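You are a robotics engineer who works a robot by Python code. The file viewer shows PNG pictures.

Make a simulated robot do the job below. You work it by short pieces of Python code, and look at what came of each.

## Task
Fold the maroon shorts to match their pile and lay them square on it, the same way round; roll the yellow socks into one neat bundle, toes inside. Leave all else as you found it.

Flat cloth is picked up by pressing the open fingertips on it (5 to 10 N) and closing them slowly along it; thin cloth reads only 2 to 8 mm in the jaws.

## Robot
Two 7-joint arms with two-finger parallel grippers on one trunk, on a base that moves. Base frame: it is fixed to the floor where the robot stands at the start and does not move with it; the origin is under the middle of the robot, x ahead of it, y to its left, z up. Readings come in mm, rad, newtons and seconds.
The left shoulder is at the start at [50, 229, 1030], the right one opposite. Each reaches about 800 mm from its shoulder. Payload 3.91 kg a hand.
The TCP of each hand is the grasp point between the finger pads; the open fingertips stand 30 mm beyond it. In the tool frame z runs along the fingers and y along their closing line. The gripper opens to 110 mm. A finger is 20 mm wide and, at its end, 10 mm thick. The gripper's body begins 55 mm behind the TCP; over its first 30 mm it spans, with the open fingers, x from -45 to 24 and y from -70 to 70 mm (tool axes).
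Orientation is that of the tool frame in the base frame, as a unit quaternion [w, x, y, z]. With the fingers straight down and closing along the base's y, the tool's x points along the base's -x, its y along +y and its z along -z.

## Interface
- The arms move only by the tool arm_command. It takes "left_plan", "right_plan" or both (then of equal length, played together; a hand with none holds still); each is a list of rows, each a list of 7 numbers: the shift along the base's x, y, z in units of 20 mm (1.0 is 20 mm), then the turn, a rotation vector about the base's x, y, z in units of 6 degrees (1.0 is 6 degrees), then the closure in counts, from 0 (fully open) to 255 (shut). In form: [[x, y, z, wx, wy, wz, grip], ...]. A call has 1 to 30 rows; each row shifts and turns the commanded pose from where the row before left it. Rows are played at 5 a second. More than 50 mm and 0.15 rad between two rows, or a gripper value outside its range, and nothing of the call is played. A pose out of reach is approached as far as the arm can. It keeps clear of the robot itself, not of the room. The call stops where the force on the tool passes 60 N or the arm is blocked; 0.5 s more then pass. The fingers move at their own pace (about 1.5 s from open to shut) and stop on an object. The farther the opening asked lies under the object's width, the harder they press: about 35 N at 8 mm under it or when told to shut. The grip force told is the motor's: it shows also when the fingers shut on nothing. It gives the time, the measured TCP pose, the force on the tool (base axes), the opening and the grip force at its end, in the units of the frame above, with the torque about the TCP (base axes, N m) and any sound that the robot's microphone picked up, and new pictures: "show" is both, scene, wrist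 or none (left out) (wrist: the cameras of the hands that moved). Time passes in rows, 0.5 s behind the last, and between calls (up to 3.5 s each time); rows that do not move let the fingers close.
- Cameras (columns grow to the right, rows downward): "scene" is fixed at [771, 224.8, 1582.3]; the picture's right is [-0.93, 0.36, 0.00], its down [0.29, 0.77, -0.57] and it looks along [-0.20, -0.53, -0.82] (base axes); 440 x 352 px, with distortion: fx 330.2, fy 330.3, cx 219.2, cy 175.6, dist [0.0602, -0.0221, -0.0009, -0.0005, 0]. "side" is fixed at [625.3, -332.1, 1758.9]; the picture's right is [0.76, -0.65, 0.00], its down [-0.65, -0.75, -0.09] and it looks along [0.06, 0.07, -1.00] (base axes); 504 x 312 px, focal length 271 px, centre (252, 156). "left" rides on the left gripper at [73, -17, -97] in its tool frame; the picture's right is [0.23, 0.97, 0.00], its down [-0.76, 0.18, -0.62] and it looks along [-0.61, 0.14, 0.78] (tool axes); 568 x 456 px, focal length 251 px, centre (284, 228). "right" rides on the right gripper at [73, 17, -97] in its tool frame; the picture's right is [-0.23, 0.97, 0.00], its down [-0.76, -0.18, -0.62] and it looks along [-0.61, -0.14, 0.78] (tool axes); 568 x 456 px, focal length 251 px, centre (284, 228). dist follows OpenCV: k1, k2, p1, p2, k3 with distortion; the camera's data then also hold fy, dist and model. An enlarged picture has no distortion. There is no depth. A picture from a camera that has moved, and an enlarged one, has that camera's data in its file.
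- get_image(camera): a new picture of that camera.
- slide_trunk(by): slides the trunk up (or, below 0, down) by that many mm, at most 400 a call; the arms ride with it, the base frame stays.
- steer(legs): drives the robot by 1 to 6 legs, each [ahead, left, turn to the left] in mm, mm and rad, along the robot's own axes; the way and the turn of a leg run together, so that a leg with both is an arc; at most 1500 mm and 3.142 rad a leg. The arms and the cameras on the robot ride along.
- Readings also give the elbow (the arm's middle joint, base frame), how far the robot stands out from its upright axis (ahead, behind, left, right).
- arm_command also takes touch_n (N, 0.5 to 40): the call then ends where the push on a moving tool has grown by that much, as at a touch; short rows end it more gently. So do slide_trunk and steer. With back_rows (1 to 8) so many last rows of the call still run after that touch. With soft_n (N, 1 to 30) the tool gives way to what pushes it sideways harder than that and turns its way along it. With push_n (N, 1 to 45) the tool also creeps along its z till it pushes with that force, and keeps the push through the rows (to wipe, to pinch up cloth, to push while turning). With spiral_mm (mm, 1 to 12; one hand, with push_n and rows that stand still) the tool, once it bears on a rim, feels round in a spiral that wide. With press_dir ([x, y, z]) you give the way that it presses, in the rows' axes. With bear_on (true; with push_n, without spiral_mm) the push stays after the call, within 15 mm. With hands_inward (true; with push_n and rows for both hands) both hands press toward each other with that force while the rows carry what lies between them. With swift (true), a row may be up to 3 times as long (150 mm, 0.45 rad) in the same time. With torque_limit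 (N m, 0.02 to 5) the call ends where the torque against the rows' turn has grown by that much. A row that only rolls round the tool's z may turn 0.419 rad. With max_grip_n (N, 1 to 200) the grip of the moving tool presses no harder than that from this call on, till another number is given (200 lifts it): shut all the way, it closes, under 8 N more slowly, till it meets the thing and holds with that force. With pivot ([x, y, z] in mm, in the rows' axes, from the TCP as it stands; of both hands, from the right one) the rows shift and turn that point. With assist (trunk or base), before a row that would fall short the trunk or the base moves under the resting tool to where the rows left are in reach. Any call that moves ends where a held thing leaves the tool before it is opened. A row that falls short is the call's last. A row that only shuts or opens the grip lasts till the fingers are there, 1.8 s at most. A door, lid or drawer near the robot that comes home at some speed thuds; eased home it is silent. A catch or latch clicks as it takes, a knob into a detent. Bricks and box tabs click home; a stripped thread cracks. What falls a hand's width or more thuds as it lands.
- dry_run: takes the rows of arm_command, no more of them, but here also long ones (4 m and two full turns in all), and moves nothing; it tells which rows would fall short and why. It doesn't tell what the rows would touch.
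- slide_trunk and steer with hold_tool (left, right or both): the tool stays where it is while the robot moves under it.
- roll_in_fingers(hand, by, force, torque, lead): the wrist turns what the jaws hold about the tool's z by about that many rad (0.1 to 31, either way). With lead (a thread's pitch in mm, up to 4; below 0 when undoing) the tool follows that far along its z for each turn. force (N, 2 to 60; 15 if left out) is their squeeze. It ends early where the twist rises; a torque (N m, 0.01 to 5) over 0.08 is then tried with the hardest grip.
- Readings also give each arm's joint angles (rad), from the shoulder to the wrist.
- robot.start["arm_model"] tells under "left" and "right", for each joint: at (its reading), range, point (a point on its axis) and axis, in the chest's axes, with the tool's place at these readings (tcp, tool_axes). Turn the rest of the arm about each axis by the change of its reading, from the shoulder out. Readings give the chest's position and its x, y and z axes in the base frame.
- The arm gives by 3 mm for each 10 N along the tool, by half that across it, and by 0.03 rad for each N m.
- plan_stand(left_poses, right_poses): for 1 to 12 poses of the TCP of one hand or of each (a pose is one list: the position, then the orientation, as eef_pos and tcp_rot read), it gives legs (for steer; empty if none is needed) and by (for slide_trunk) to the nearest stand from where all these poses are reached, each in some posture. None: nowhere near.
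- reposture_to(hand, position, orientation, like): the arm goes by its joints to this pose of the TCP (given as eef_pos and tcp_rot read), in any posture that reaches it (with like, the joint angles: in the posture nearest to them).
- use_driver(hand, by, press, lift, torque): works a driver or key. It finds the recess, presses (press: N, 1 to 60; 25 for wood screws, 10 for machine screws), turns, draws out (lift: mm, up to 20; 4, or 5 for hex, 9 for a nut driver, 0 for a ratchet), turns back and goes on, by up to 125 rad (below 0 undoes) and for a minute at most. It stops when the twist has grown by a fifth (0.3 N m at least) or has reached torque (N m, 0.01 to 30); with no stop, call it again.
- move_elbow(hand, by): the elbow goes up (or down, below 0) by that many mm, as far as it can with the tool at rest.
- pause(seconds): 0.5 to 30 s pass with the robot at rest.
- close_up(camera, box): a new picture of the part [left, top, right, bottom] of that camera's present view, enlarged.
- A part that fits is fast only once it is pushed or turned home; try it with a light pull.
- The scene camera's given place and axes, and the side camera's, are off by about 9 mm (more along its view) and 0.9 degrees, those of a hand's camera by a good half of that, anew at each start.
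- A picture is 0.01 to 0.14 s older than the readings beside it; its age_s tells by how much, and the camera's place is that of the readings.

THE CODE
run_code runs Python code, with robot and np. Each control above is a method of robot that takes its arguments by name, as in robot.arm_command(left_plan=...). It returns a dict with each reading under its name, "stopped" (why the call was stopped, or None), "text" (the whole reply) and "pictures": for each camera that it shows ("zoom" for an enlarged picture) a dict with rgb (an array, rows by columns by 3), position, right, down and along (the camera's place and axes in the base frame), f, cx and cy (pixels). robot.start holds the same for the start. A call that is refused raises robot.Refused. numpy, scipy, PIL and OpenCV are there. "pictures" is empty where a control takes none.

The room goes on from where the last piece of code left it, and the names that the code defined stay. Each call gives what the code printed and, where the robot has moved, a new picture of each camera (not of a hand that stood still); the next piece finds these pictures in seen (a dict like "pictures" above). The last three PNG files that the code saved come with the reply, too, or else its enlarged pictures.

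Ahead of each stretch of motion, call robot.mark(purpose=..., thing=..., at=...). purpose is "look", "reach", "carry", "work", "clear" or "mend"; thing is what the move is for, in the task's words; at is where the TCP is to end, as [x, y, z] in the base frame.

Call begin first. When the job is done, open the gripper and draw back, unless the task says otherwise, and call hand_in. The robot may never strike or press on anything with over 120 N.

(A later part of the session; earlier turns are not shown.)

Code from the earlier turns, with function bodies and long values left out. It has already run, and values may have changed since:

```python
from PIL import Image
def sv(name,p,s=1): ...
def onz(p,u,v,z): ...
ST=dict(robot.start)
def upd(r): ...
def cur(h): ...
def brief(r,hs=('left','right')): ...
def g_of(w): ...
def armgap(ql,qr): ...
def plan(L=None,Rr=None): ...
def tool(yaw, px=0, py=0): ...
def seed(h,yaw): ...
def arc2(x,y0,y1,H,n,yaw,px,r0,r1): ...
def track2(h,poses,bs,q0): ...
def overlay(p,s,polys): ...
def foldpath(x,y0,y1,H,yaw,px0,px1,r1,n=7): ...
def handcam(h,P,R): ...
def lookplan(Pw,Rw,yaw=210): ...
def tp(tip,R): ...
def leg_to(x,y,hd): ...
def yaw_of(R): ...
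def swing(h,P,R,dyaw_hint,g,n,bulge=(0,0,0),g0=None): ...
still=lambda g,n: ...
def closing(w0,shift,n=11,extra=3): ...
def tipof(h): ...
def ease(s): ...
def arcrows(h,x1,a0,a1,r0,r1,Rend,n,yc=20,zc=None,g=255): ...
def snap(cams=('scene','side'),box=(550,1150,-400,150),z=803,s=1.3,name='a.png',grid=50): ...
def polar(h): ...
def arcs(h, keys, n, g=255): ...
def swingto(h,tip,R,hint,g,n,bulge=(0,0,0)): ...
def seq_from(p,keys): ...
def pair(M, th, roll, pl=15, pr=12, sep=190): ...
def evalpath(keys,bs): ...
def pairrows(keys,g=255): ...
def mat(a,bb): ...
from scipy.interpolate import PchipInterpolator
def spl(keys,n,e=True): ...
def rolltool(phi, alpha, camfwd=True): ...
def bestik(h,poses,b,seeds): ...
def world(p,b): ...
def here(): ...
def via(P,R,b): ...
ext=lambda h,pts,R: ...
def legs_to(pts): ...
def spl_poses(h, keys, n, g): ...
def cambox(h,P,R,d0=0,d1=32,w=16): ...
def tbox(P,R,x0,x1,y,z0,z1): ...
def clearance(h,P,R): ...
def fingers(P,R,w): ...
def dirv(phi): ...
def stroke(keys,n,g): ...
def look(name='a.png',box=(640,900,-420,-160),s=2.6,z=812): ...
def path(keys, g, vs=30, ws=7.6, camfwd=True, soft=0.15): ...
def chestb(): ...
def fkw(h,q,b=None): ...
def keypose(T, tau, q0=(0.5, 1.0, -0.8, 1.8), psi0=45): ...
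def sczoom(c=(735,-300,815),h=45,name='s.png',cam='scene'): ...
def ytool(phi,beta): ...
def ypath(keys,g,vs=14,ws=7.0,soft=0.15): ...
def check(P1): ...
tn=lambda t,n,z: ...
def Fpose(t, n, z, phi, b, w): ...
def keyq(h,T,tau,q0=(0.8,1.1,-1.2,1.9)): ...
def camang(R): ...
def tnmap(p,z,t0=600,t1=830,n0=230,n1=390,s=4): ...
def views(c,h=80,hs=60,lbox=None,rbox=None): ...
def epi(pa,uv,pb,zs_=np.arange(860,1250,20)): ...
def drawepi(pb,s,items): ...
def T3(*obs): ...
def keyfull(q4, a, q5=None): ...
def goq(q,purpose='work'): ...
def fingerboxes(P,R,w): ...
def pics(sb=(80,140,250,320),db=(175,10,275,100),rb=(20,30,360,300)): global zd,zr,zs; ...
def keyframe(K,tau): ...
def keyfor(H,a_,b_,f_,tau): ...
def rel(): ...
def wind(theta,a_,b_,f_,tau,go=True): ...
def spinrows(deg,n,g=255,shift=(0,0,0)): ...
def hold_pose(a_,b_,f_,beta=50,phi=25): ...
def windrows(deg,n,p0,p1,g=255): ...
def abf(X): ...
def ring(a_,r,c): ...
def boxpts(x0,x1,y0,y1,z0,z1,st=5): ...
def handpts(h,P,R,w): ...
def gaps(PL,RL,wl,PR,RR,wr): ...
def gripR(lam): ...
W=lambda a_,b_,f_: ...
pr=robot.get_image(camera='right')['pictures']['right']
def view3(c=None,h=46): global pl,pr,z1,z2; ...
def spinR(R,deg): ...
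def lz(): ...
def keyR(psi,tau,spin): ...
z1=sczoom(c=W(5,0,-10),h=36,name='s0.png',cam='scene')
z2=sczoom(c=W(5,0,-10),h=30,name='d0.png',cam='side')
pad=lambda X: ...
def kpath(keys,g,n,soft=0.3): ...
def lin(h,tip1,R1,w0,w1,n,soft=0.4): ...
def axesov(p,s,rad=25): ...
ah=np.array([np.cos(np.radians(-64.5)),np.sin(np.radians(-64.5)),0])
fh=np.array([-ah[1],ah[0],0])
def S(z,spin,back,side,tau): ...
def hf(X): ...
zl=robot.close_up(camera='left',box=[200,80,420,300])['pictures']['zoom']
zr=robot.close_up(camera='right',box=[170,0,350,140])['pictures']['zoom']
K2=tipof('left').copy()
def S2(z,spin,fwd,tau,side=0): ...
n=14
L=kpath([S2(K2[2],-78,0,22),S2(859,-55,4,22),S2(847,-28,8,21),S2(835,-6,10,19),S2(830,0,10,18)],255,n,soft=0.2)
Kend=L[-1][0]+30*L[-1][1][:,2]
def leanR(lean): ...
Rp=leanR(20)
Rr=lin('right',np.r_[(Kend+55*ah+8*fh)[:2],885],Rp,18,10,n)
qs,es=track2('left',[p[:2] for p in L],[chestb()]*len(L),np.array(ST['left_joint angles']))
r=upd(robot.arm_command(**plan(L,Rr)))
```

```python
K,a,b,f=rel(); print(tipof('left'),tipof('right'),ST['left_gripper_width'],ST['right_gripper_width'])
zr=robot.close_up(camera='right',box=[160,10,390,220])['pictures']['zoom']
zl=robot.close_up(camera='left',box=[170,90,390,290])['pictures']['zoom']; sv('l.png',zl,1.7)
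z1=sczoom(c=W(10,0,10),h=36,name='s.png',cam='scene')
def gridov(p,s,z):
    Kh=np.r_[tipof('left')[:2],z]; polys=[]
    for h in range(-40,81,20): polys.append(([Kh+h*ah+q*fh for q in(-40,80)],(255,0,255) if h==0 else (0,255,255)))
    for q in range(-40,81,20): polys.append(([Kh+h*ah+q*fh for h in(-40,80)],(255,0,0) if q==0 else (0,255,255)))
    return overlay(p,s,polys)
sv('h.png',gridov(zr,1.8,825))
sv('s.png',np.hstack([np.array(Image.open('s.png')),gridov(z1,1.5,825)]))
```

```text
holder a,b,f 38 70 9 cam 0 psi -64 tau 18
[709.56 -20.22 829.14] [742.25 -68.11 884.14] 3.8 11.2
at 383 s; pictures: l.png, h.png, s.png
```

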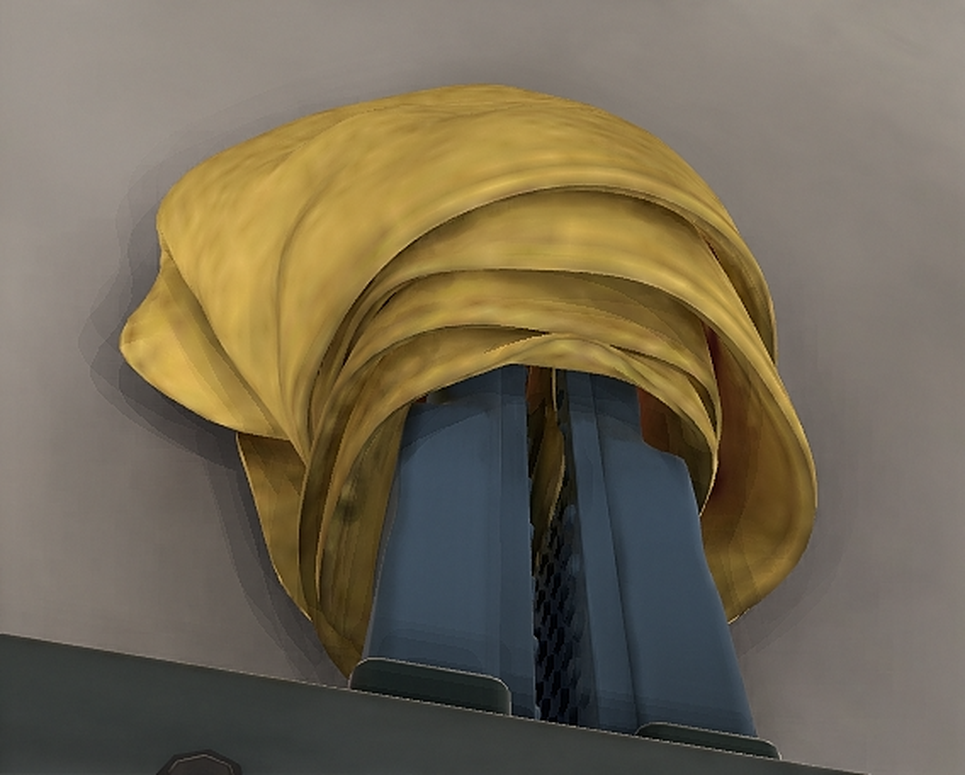

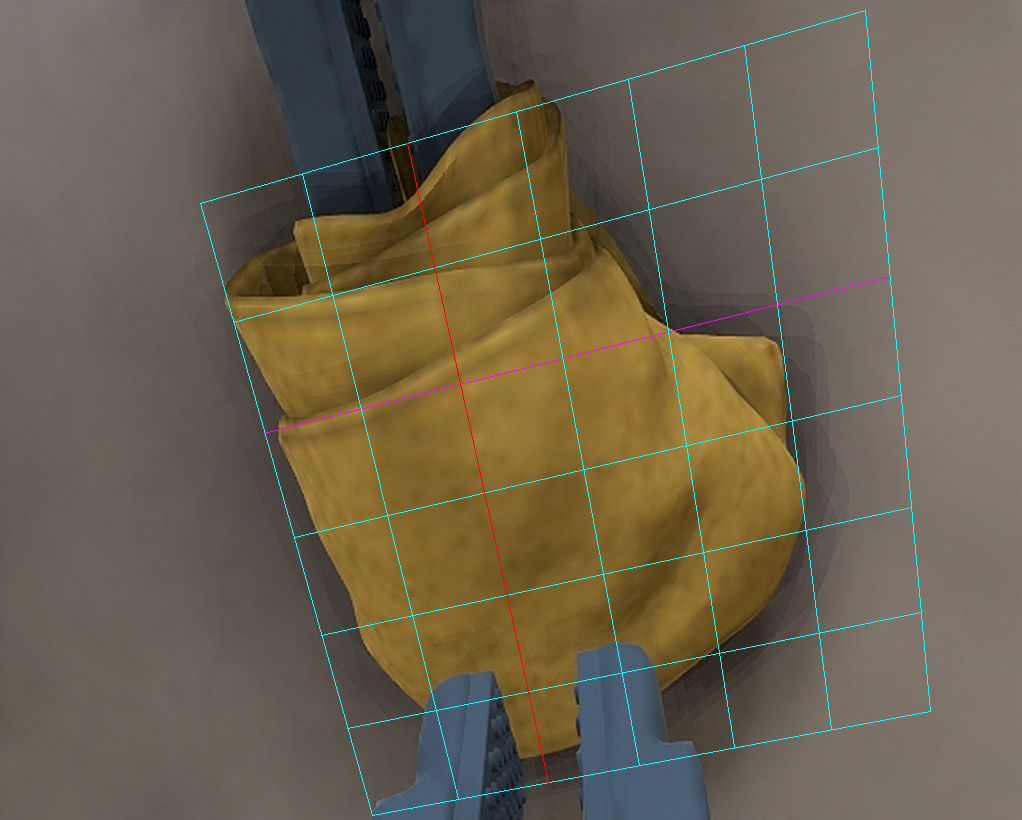

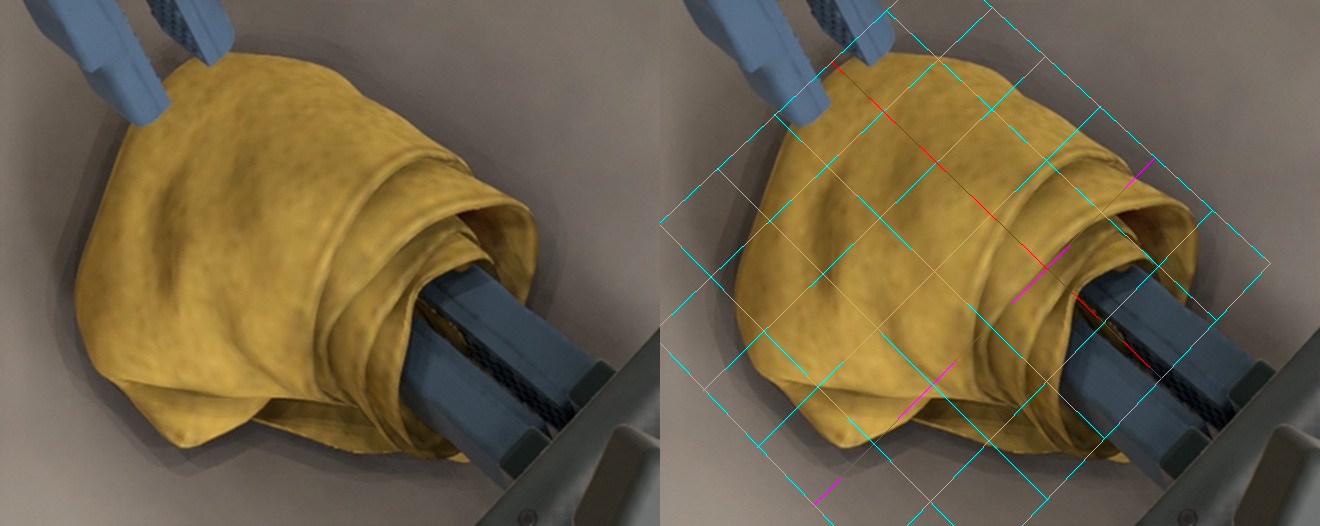

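```python
Kh=np.r_[tipof('left')[:2],0]
def H(h,q,z): return Kh+h*ah+q*fh+np.array([0,0,z])
def rpath(keys,n,soft=0.2):
    # keys: h,f,z,lean,opening
    Kk=np.array(keys,float); seg=np.maximum(np.linalg.norm(np.diff(Kk[:,:3],axis=0),axis=1)/12,np.abs(np.diff(Kk[:,3]))/6)
    d=np.r_[0,np.cumsum(seg+1e-3)]; F=PchipInterpolator(d,Kk)
    ks=[F(d[-1]*((1-soft)*i/n+soft*(1-np.cos(np.pi*i/n))/2)) for i in range(1,n+1)]
    return [tp(H(*k[:3]),leanR(k[3]))+(g_of(k[4]),) for k in ks]
h0=hf(tipof('right')); print(h0)
P1=rpath([[h0[0],h0[1],884,20,11],[90,7,862,9,20],[99,6,828,2,22],[96,6,806,0,22]],9)
P1+=[tp(H(h,6,805),leanR(0))+(g_of(22),) for h in (92,87,82,77,72,68)]
PL,RL=cur('left'); print([gaps(PL,RL,4,p[0],p[1],22)[:2] for p in P1][::2]); check(P1)
robot.mark(purpose='work',thing='yellow socks',at=[float(v) for v in P1[-1][0]])
r=upd(robot.arm_command(**plan(None,P1))); brief(r)
def view4(z=825):
    global zr,zl,z1
    zr=robot.close_up(camera='right',box=[120,0,440,260])['pictures']['zoom']
    zl=robot.close_up(camera='left',box=[160,60,400,290])['pictures']['zoom']; sv('l.png',zl,1.5)
    z1=sczoom(c=H(12,10,825),h=38,name='s.png',cam='scene')
    sv('h.png',zr,1.6)
    sv('s.png',np.hstack([np.array(Image.open('s.png')),gridov(z1,1.5,z)]))
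def gridov(p,s,z):
    polys=[]
    for h in range(-60,81,20): polys.append(([H(h,q,z) for q in(-40,80)],(255,0,255) if h==0 else (0,255,255)))
    for q in range(-40,81,20): polys.append(([H(h,q,z) for h in(-60,80)],(255,0,0) if q==0 else (0,255,255)))
    return overlay(p,s,polys)
view4()
```

```text
[57.  9. 84.]
[(70, 91), (79, 84), (83, 74), (85, 70), (81, 63), (72, 54), (62, 44), (53, 35)]
clear [148, 146, 143, 137, 129, 119, 109, 100, 91, 90, 90, 90, 90, 90, 90]
every row is in reach
[ 1.72  0.15 -2.14  1.45 -1.33  1.05 -0.82] 0.22 elbow y -377
t 386.3 stopped: None base [269.9, -62.3, 0.003] chest [272.2, -58.4, 1133.8]
left p [696.7, 5.7, 838.6] tip [709.  -20.  829.3] z [ 0.41 -0.86 -0.31] y [-0.9  -0.43 -0.  ] F [0.2, 0.0, 1.8] w 3.8 gf 17.5 q [0.428, 0.846, -0.976, 1.93, 1.6, -0.312, 2.307]
right p [743.1, -77.4, 835.1] tip [743.2 -77.4 805.1] z [ 0. -0. -1.] y [0.9  0.43 0.  ] F [0.6, -0.4, 0.1] w 22.4 gf 0.2 q [1.724, 0.138, -2.147, 1.445, -1.323, 1.052, -0.82]
right joints allow a turn about the tool's z of: [4.014, -2.094] | stops so far: 1
at 386 s; pictures: scene, right, side, l.png, h.png, s.png
```

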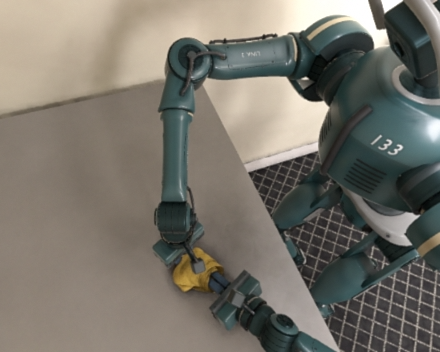

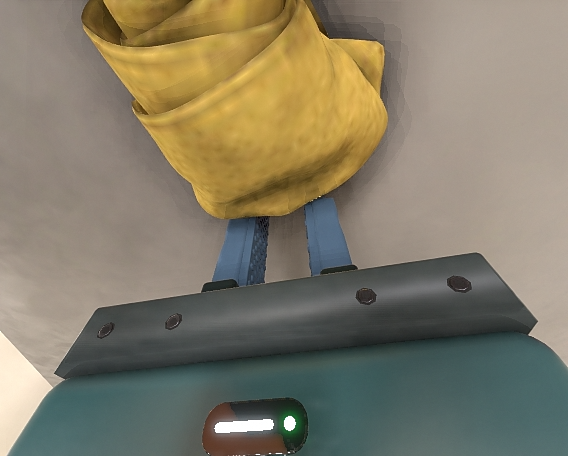

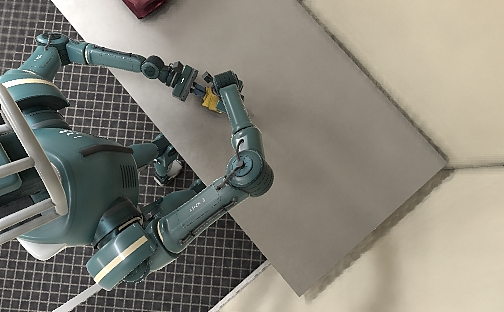

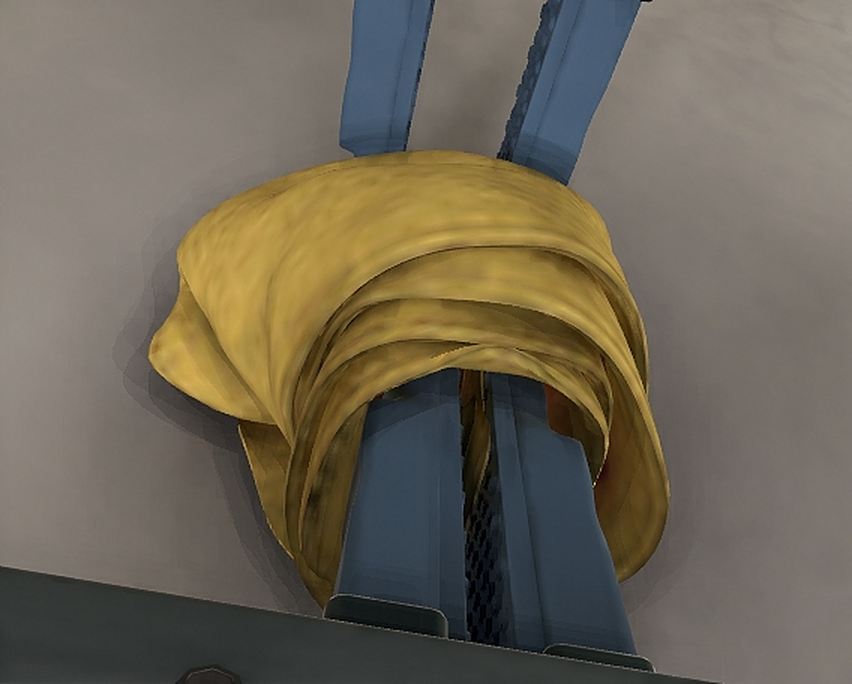

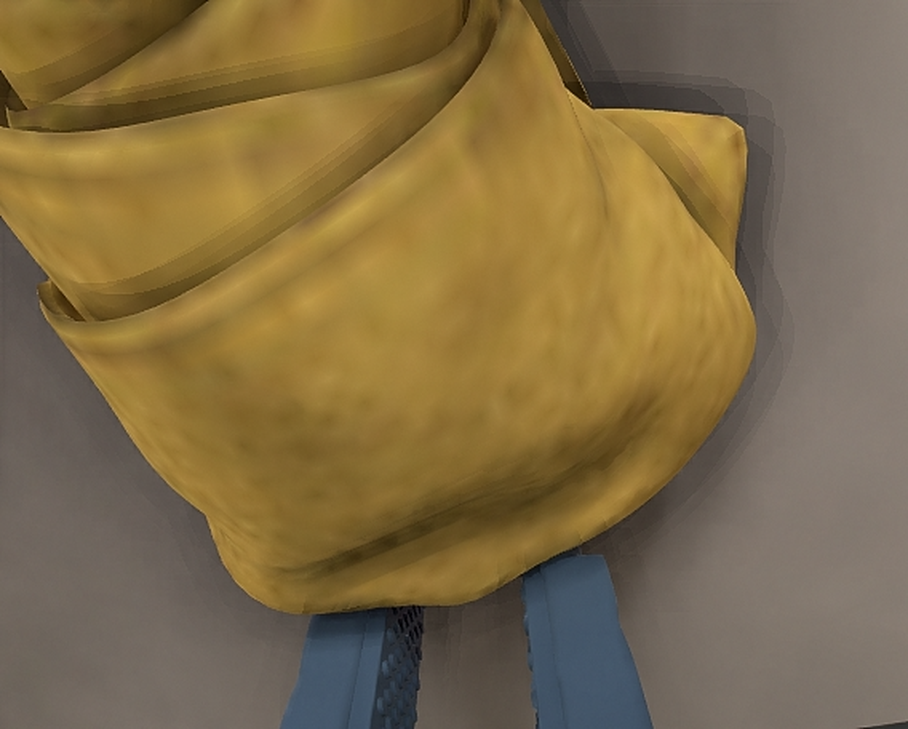

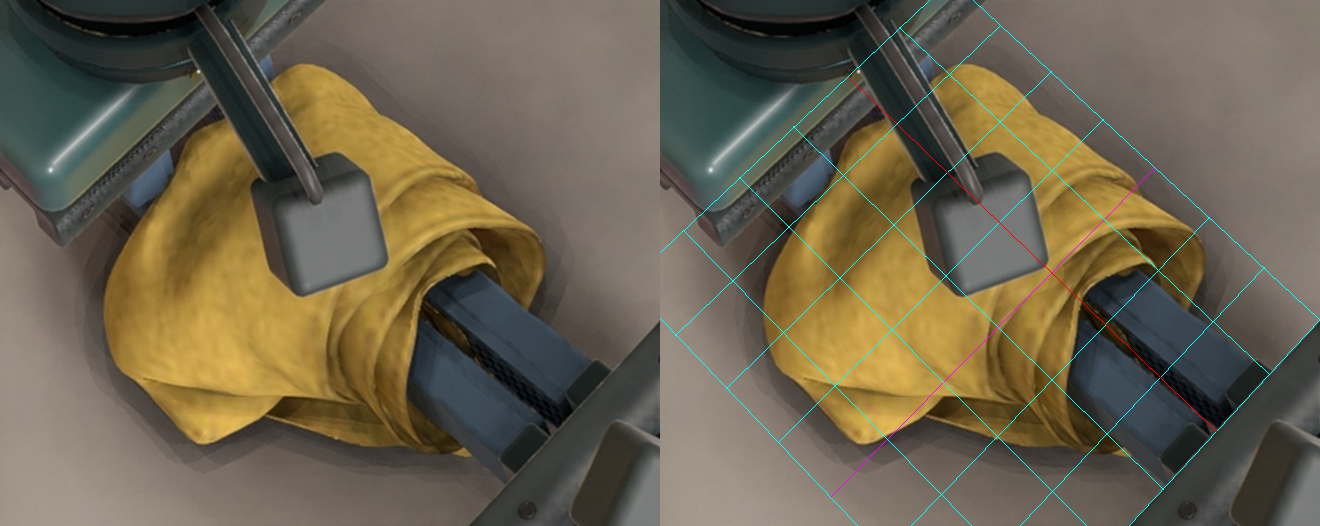

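```python
P1=rpath([[68,6,805,0,22],[75,6,826,4,18],[68,7,852,12,14],[50,8,858,16,12],[38,8,846,16,12]],9)
PL,RL=cur('left'); print([gaps(PL,RL,4,p[0],p[1],14)[:2] for p in P1]); check(P1)
P2=[tp(H(h,8,z),leanR(16))+(g_of(12),) for h,z in ((34,841),(31,836),(28,831),(26,826),(25,822),(25,818),(25,814),(25,810),(25,807))]
print([gaps(PL,RL,14,p[0],p[1],12)[:2] for p in P2])
robot.mark(purpose='work',thing='yellow socks',at=[float(v) for v in P2[-3][0]])
Lh=[(PL,RL,255)]*(len(P1)-3)+[(PL,RL,g_of(8)),(PL,RL,g_of(14)),(PL,RL,g_of(14))]
r=upd(robot.arm_command(**plan(Lh,P1))); brief(r)
r=upd(robot.arm_command(**plan(None,P2),touch_n=5)); brief(r)
view4()
```

```text
[(58, 42), (62, 49), (62, 54), (60, 58), (58, 63), (52, 65), (44, 61), (36, 53), (28, 45)]
clear [97, 104, 112, 120, 125, 127, 127, 124, 115]
every row is in reach
[ 1.7   0.27 -2.    1.47 -1.15  1.03 -0.98] 0.16 elbow y -364
[(22, 39), (19, 35), (16, 31), (16, 29), (16, 28), (17, 30), (18, 31), (18, 32), (18, 33)]
t 388.5 stopped: None base [270.0, -62.3, 0.003] chest [272.3, -58.5, 1133.9]
left p [697.5, 5.1, 839.6] tip [709.8 -20.6 830.3] z [ 0.41 -0.86 -0.31] y [-0.9  -0.43 -0.01] F [-0.1, 0.1, 0.8] w 13.8 gf 0.2 q [0.426, 0.846, -0.976, 1.93, 1.6, -0.311, 2.306]
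right p [735.4, -58.4, 875.3] tip [731.8 -51.  846.4] z [-0.12  0.25 -0.96] y [ 0.9   0.43 -0.  ] F [0.7, 0.2, -0.9] w 12.0 gf 0.1 q [1.688, 0.272, -1.983, 1.47, -1.161, 1.04, -0.974]
left joints allow a turn about the tool's z of: [5.236, -1.745] | right joints allow a turn about the tool's z of: [4.363, -2.094] | stops so far: 1
t 390.5 stopped: stopped in row 7 (right hand): the force on the tool changed by as much as was asked; the commanded pose now lies on the row's line, as far along as the tool got base [270.0, -62.3, 0.003] chest [272.3, -58.6, 1133.8]
left p [697.4, 5.0, 837.5] tip [709.7 -20.7 828.2] z [ 0.41 -0.86 -0.31] y [-0.9  -0.43 -0.01] F [-0.3, 1.2, 0.0] w 13.8 gf 0.1 q [0.424, 0.848, -0.974, 1.93, 1.607, -0.311, 2.297]
right p [732.7, -48.0, 852.6] tip [729.2 -40.5 823.8] z [-0.12  0.25 -0.96] y [0.9  0.43 0.  ] F [1.1, -0.8, 1.7] w 12.0 gf 0.1 q [1.644, 0.236, -1.997, 1.443, -1.194, 1.002, -0.963]
right joints allow a turn about the tool's z of: [4.363, -2.094] | stops so far: 1 | stopped in row 7 (right hand): the force on the tool changed by as much as was asked; the commanded pose now lies on the row's line, as far along as the tool got
at 391 s; pictures: scene, right, left, side, l.png, h.png, s.png
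```

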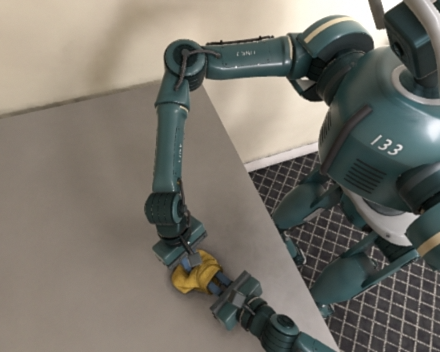

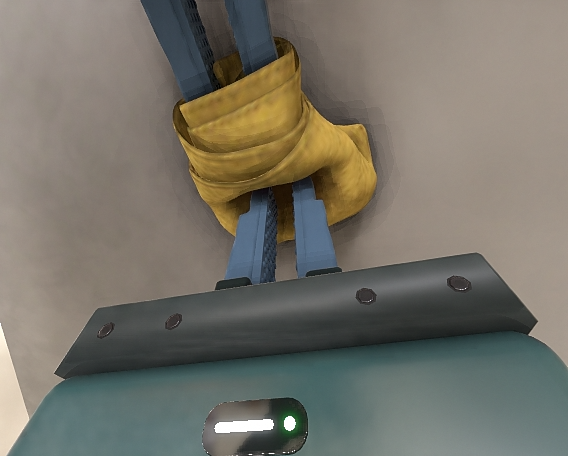

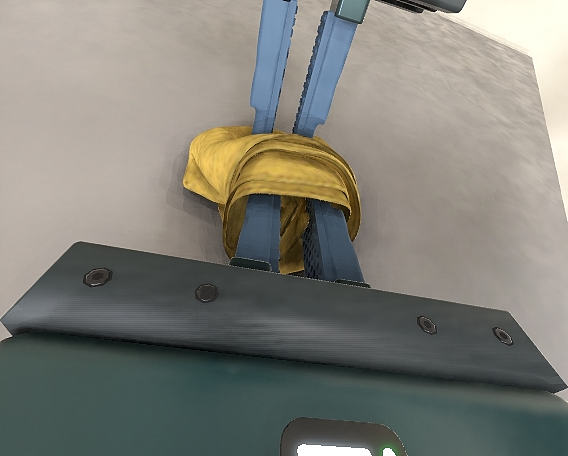

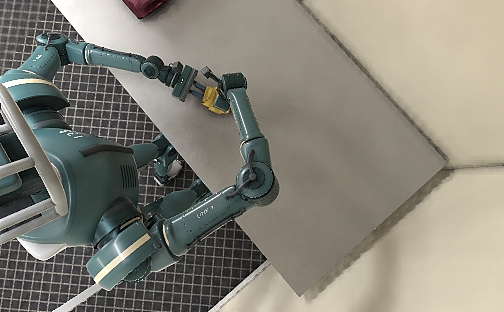

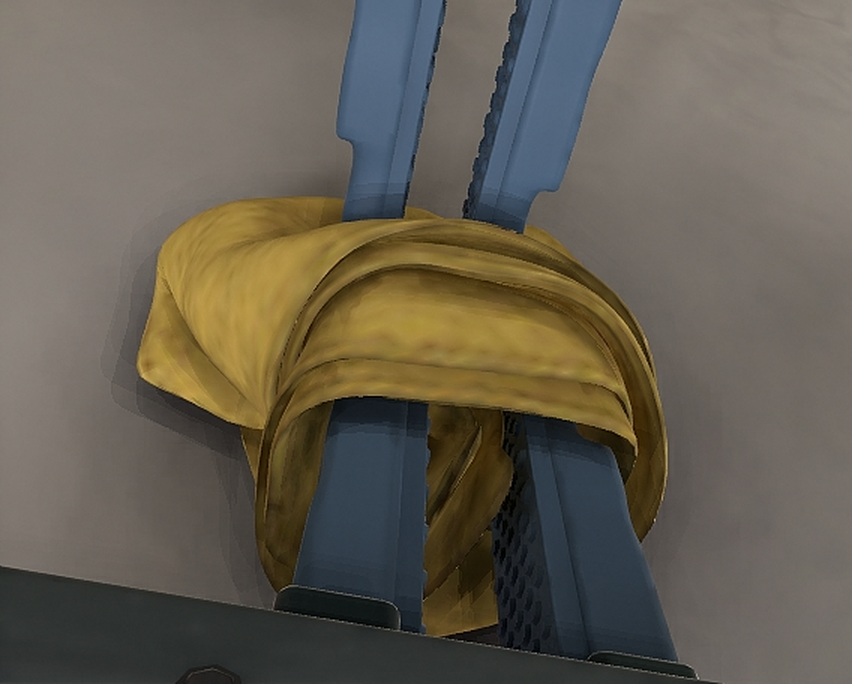

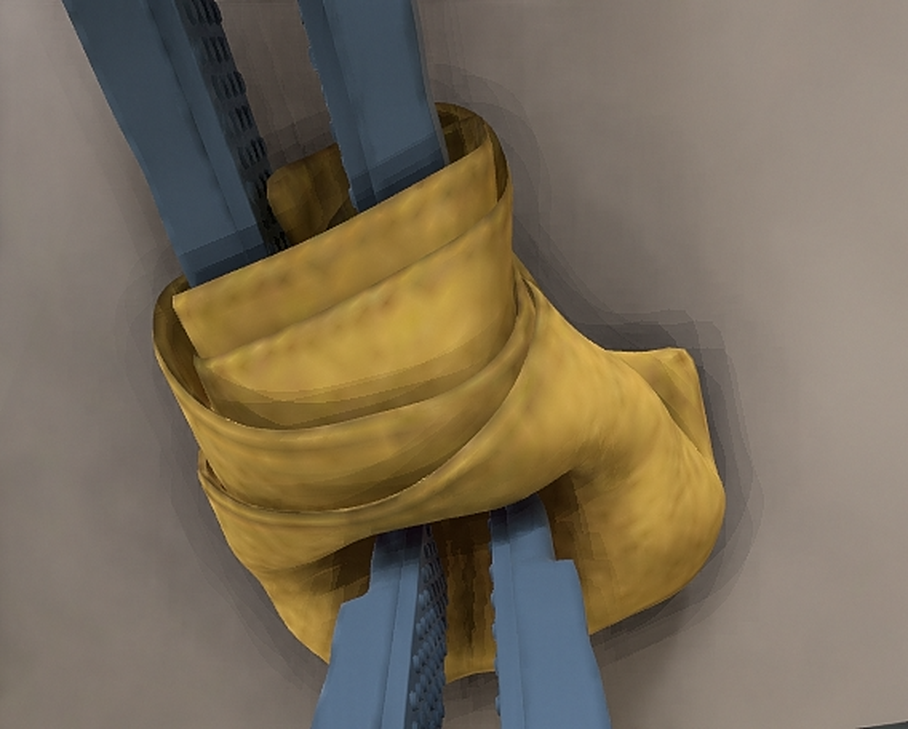

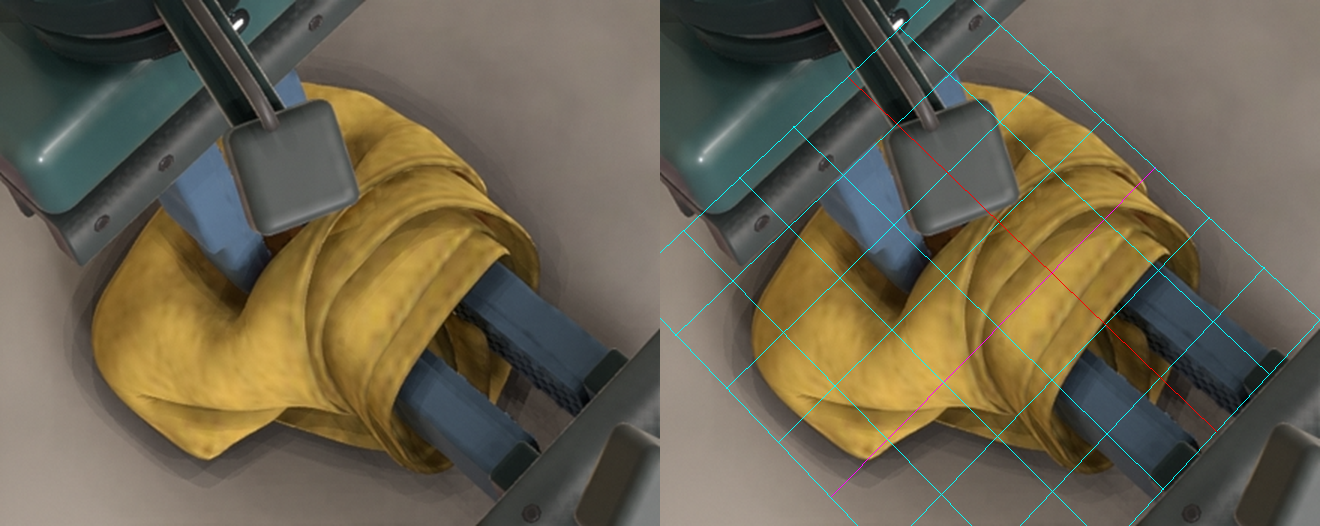

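```python
r=upd(robot.arm_command(right_plan=still(g_of(12),3),push_n=4,bear_on=True)); brief(r,('right',))
PL,RL=cur('left'); al=RL[:,2]
L=[(PL-d*al+np.array([0,0,dz]),spinR(RL,s),g_of(14)) for d,dz,s in ((2,1,-3),(5,1,-6),(8,1,0),(11,1,6),(14,1,0),(17,1,-6),(20,1,-6))]
print([round(clearance('left',p[0],p[1])) for p in L]); print(robot.dry_run(**plan(L,None))['text'])
robot.mark(purpose='clear',thing='yellow socks',at=[float(v) for v in L[-1][0]])
r=upd(robot.arm_command(**plan(L,None))); brief(r)
view4()
```

```text
t 391.6 stopped: None base [270.0, -62.3, 0.003] chest [272.2, -58.6, 1133.9]
right p [734.2, -47.5, 852.2] tip [730.7 -40.  823.4] z [-0.12  0.25 -0.96] y [0.9  0.43 0.  ] F [0.6, -1.8, 2.7] w 12.0 gf 0.0 q [1.644, 0.236, -1.998, 1.443, -1.196, 1.0, -0.962]
right joints allow a turn about the tool's z of: [4.363, -2.094] | stops so far: 1
[10, 7, 15, 10, 17, 11, 12]
every row is in reach
t 393.4 stopped: None base [269.9, -62.3, 0.003] chest [272.3, -58.6, 1133.9]
left p [687.6, 21.2, 844.5] tip [699.8  -4.6 835.1] z [ 0.41 -0.86 -0.31] y [-0.91 -0.39 -0.1 ] F [0.5, -0.2, -0.7] w 13.9 gf 0.0 q [0.379, 0.904, -0.925, 1.972, 1.681, -0.326, 2.129]
right p [732.6, -46.5, 847.2] tip [729.1 -39.  818.4] z [-0.12  0.25 -0.96] y [0.9  0.43 0.  ] F [0.9, 0.3, 1.4] w 12.0 gf 0.0 q [1.635, 0.232, -2.0, 1.442, -1.199, 0.995, -0.96]
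left joints allow a turn about the tool's z of: [5.061, -1.745] | stops so far: 1
at 393 s; pictures: scene, right, left, side, l.png, h.png, s.png
```

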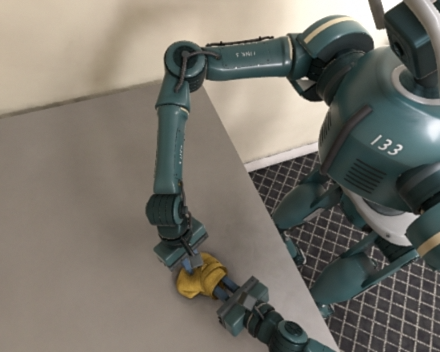

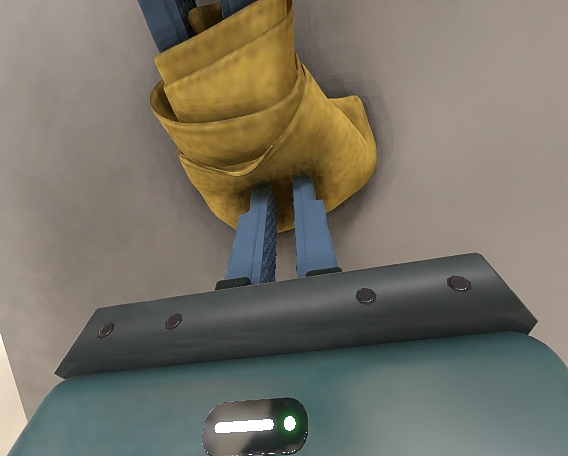

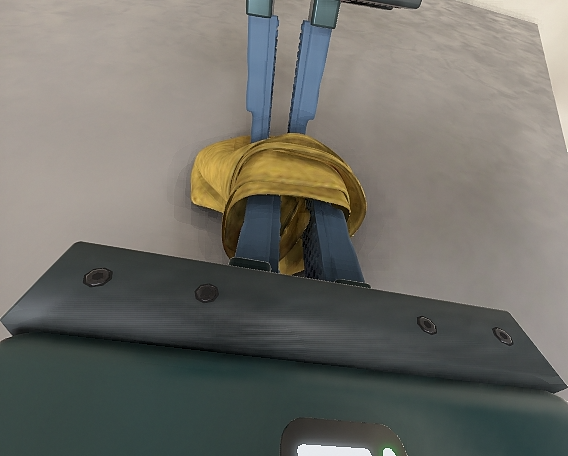

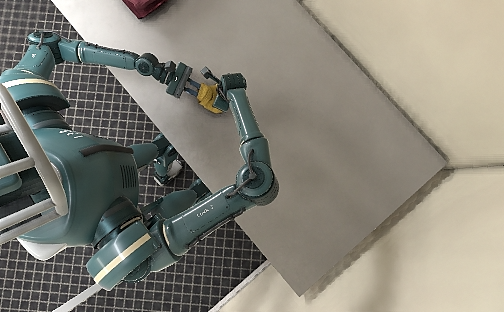

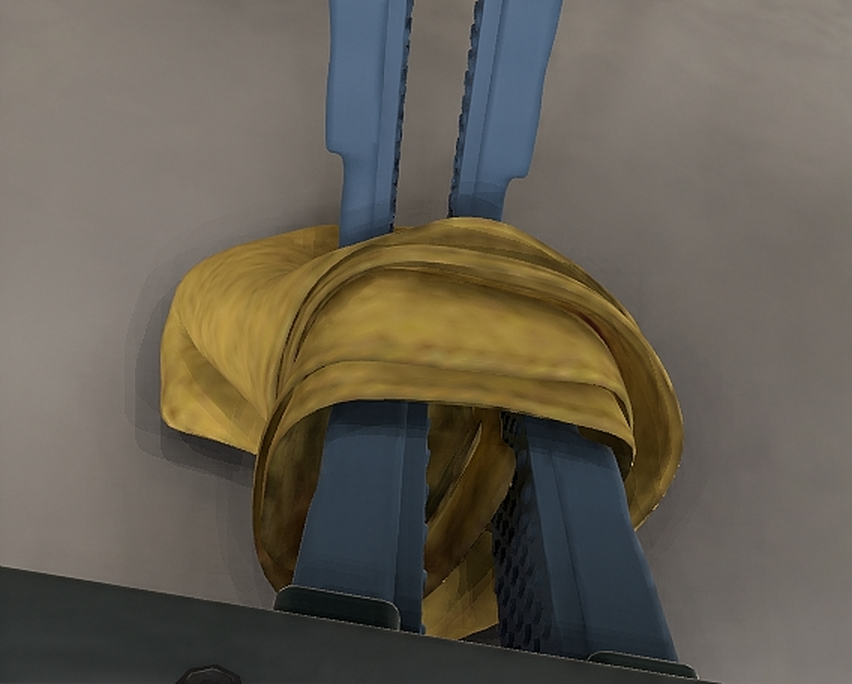

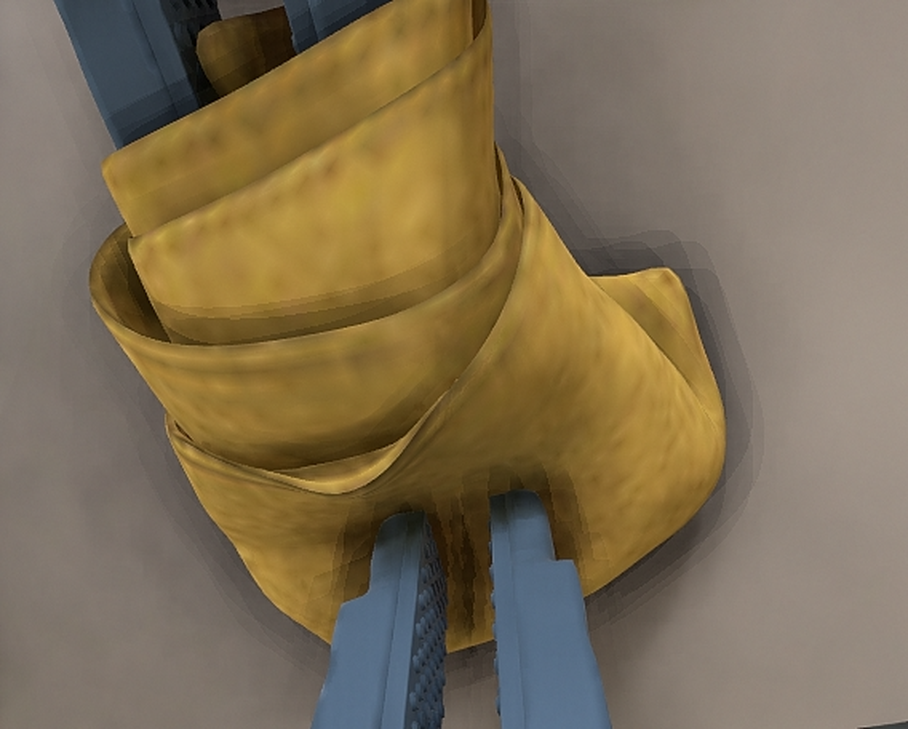

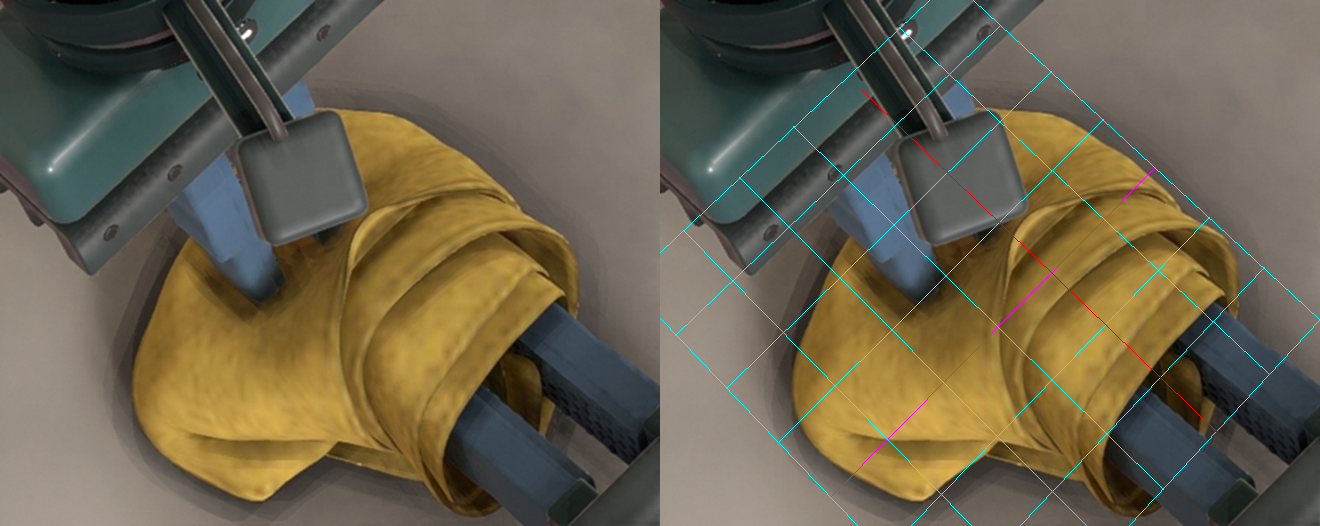

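```python
PL,RL=cur('left'); al=RL[:,2]; R0_=spinR(RL,6)
L=[(PL+d*al,spinR(RL,s),g_of(w)) for d,s,w in ((3,2,14),(8,4,14),(13,6,14),(17,6,14),(17,6,19),(17,6,22),(17,6,22),(17,6,22),(17,6,15),(17,6,11),(17,6,11),(17,6,11))]
print([round(clearance('left',p[0],p[1])) for p in L])
robot.mark(purpose='mend',thing='yellow socks',at=[float(v) for v in L[-1][0]])
r=upd(robot.arm_command(**plan(L,None))); brief(r)
robot.mark(purpose='work',thing='yellow socks',at=[float(v) for v in cur('right')[0]])
r=upd(robot.arm_command(right_plan=still(g_of(12),6),push_n=8,bear_on=True)); brief(r)
view4()
```

```text
[13, 14, 15, 13, 13, 13, 13, 13, 13, 13, 13, 13]
t 396.6 stopped: None base [270.0, -62.3, 0.003] chest [272.1, -58.7, 1133.9]
left p [694.0, 9.9, 839.3] tip [706.3 -15.7 829.8] z [ 0.41 -0.85 -0.32] y [-0.9  -0.43 -0.01] F [0.4, 0.3, -0.2] w 10.4 gf 1.1 q [0.419, 0.862, -0.967, 1.943, 1.597, -0.314, 2.309]
right p [731.9, -46.1, 844.0] tip [728.3 -38.6 815.2] z [-0.12  0.25 -0.96] y [0.9  0.43 0.  ] F [0.8, -1.8, 2.4] w 12.0 gf 0.1 q [1.625, 0.225, -2.002, 1.433, -1.203, 0.99, -0.963]
left joints allow a turn about the tool's z of: [5.236, -1.745] | stops so far: 1
t 398.1 stopped: None base [270.0, -62.3, 0.003] chest [272.0, -58.8, 1133.9]
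left p [693.9, 9.9, 839.3] tip [706.2 -15.7 829.8] z [ 0.41 -0.85 -0.32] y [-0.9  -0.43 -0.01] F [-0.7, 1.0, 1.0] w 10.4 gf 0.1 q [0.419, 0.862, -0.969, 1.943, 1.597, -0.314, 2.311]
right p [730.2, -42.4, 842.1] tip [726.6 -34.9 813.3] z [-0.12  0.25 -0.96] y [0.9  0.43 0.  ] F [0.6, -3.8, 6.2] w 12.1 gf 0.9 q [1.621, 0.222, -2.004, 1.429, -1.206, 0.986, -0.962]
right joints allow a turn about the tool's z of: [4.363, -2.094] | stops so far: 1
at 398 s; pictures: scene, right, left, side, l.png, h.png, s.png
```

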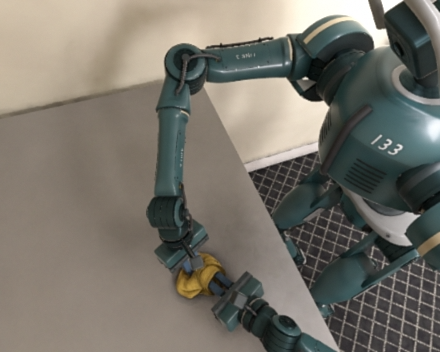

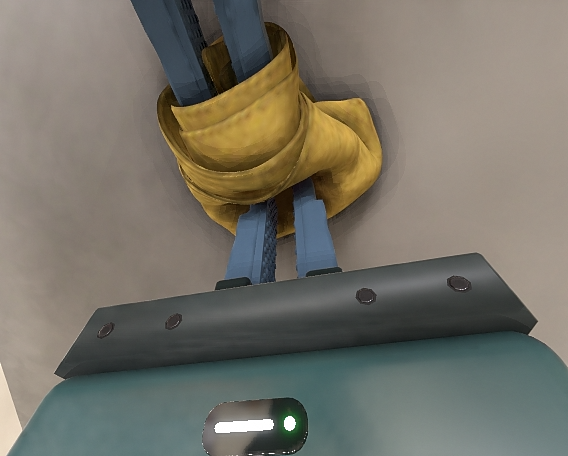

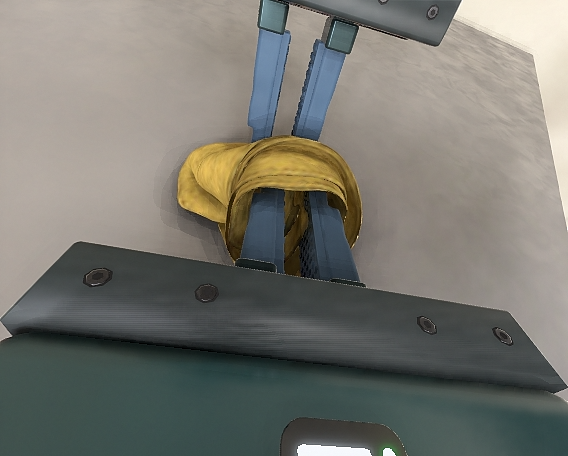

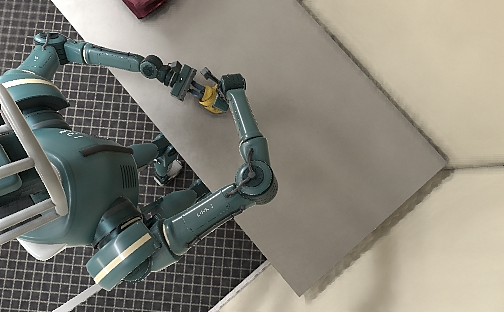

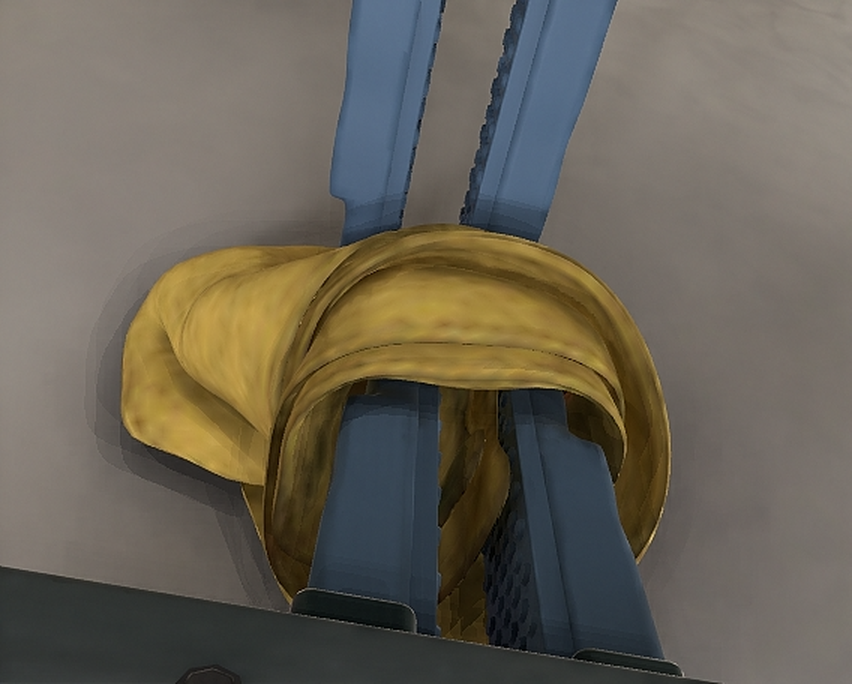

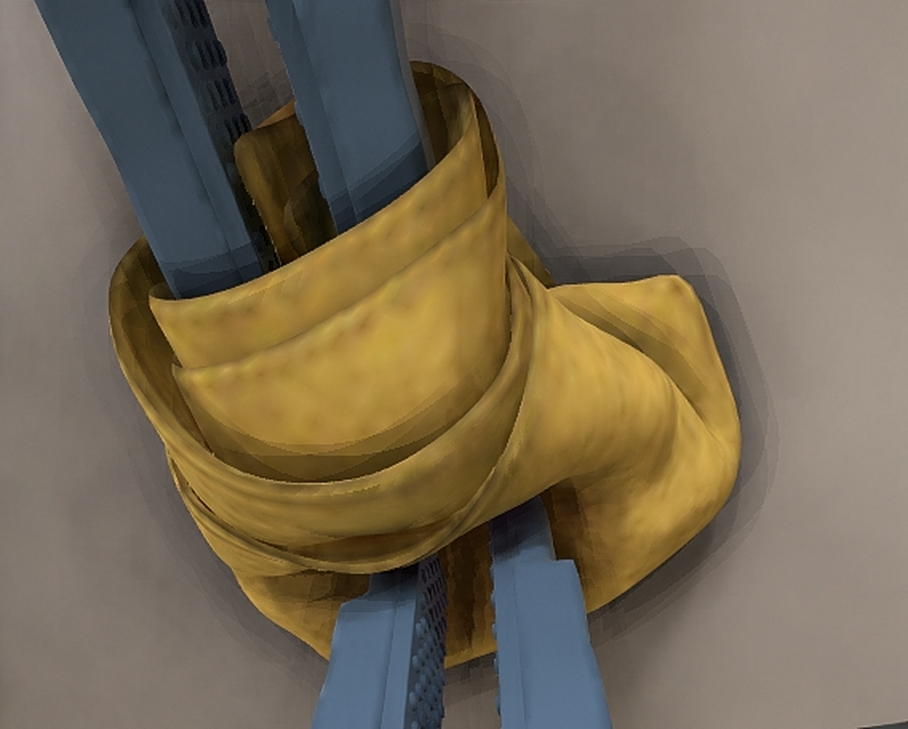

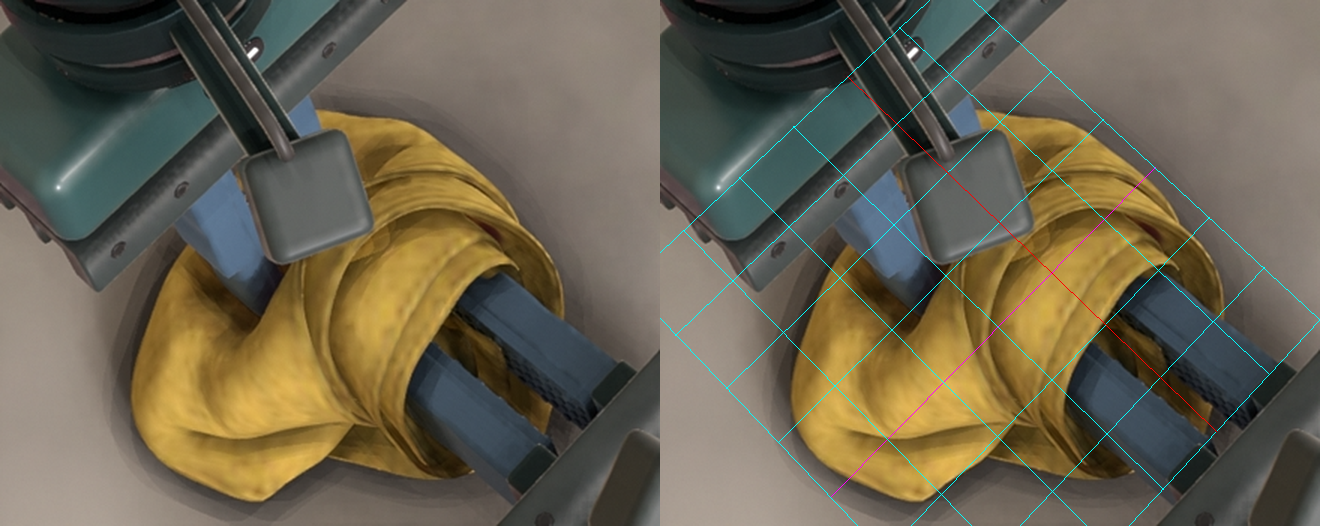

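```python
PL,RL=cur('left'); al=RL[:,2]
L=[(PL-d*al,spinR(RL,s),g_of(11)) for d,s in ((1.5,-4),(3,-8),(5,-2),(7,5),(9,8),(11,1),(12.5,-6),(14,-9))]
print([round(clearance('left',p[0],p[1])) for p in L])
robot.mark(purpose='clear',thing='yellow socks',at=[float(v) for v in L[-1][0]])
r=upd(robot.arm_command(**plan(L,None))); brief(r)
view4()
```

```text
[9, 6, 13, 11, 9, 17, 11, 8]
t 400.1 stopped: None base [269.9, -62.3, 0.003] chest [271.9, -58.7, 1133.9]
left p [689.6, 20.8, 844.5] tip [701.8  -4.9 835.1] z [ 0.41 -0.86 -0.31] y [-0.91 -0.38 -0.15] F [0.5, -1.0, -1.2] w 10.3 gf 0.1 q [0.377, 0.894, -0.915, 1.965, 1.674, -0.339, 2.082]
right p [731.7, -43.6, 840.0] tip [728.1 -36.  811.2] z [-0.12  0.25 -0.96] y [0.9  0.43 0.  ] F [-0.3, -1.9, 8.0] w 12.1 gf 0.1 q [1.618, 0.22, -2.002, 1.426, -1.204, 0.986, -0.965]
left joints allow a turn about the tool's z of: [5.061, -1.92] | stops so far: 1
at 401 s; pictures: scene, left, side, l.png, h.png, s.png
```

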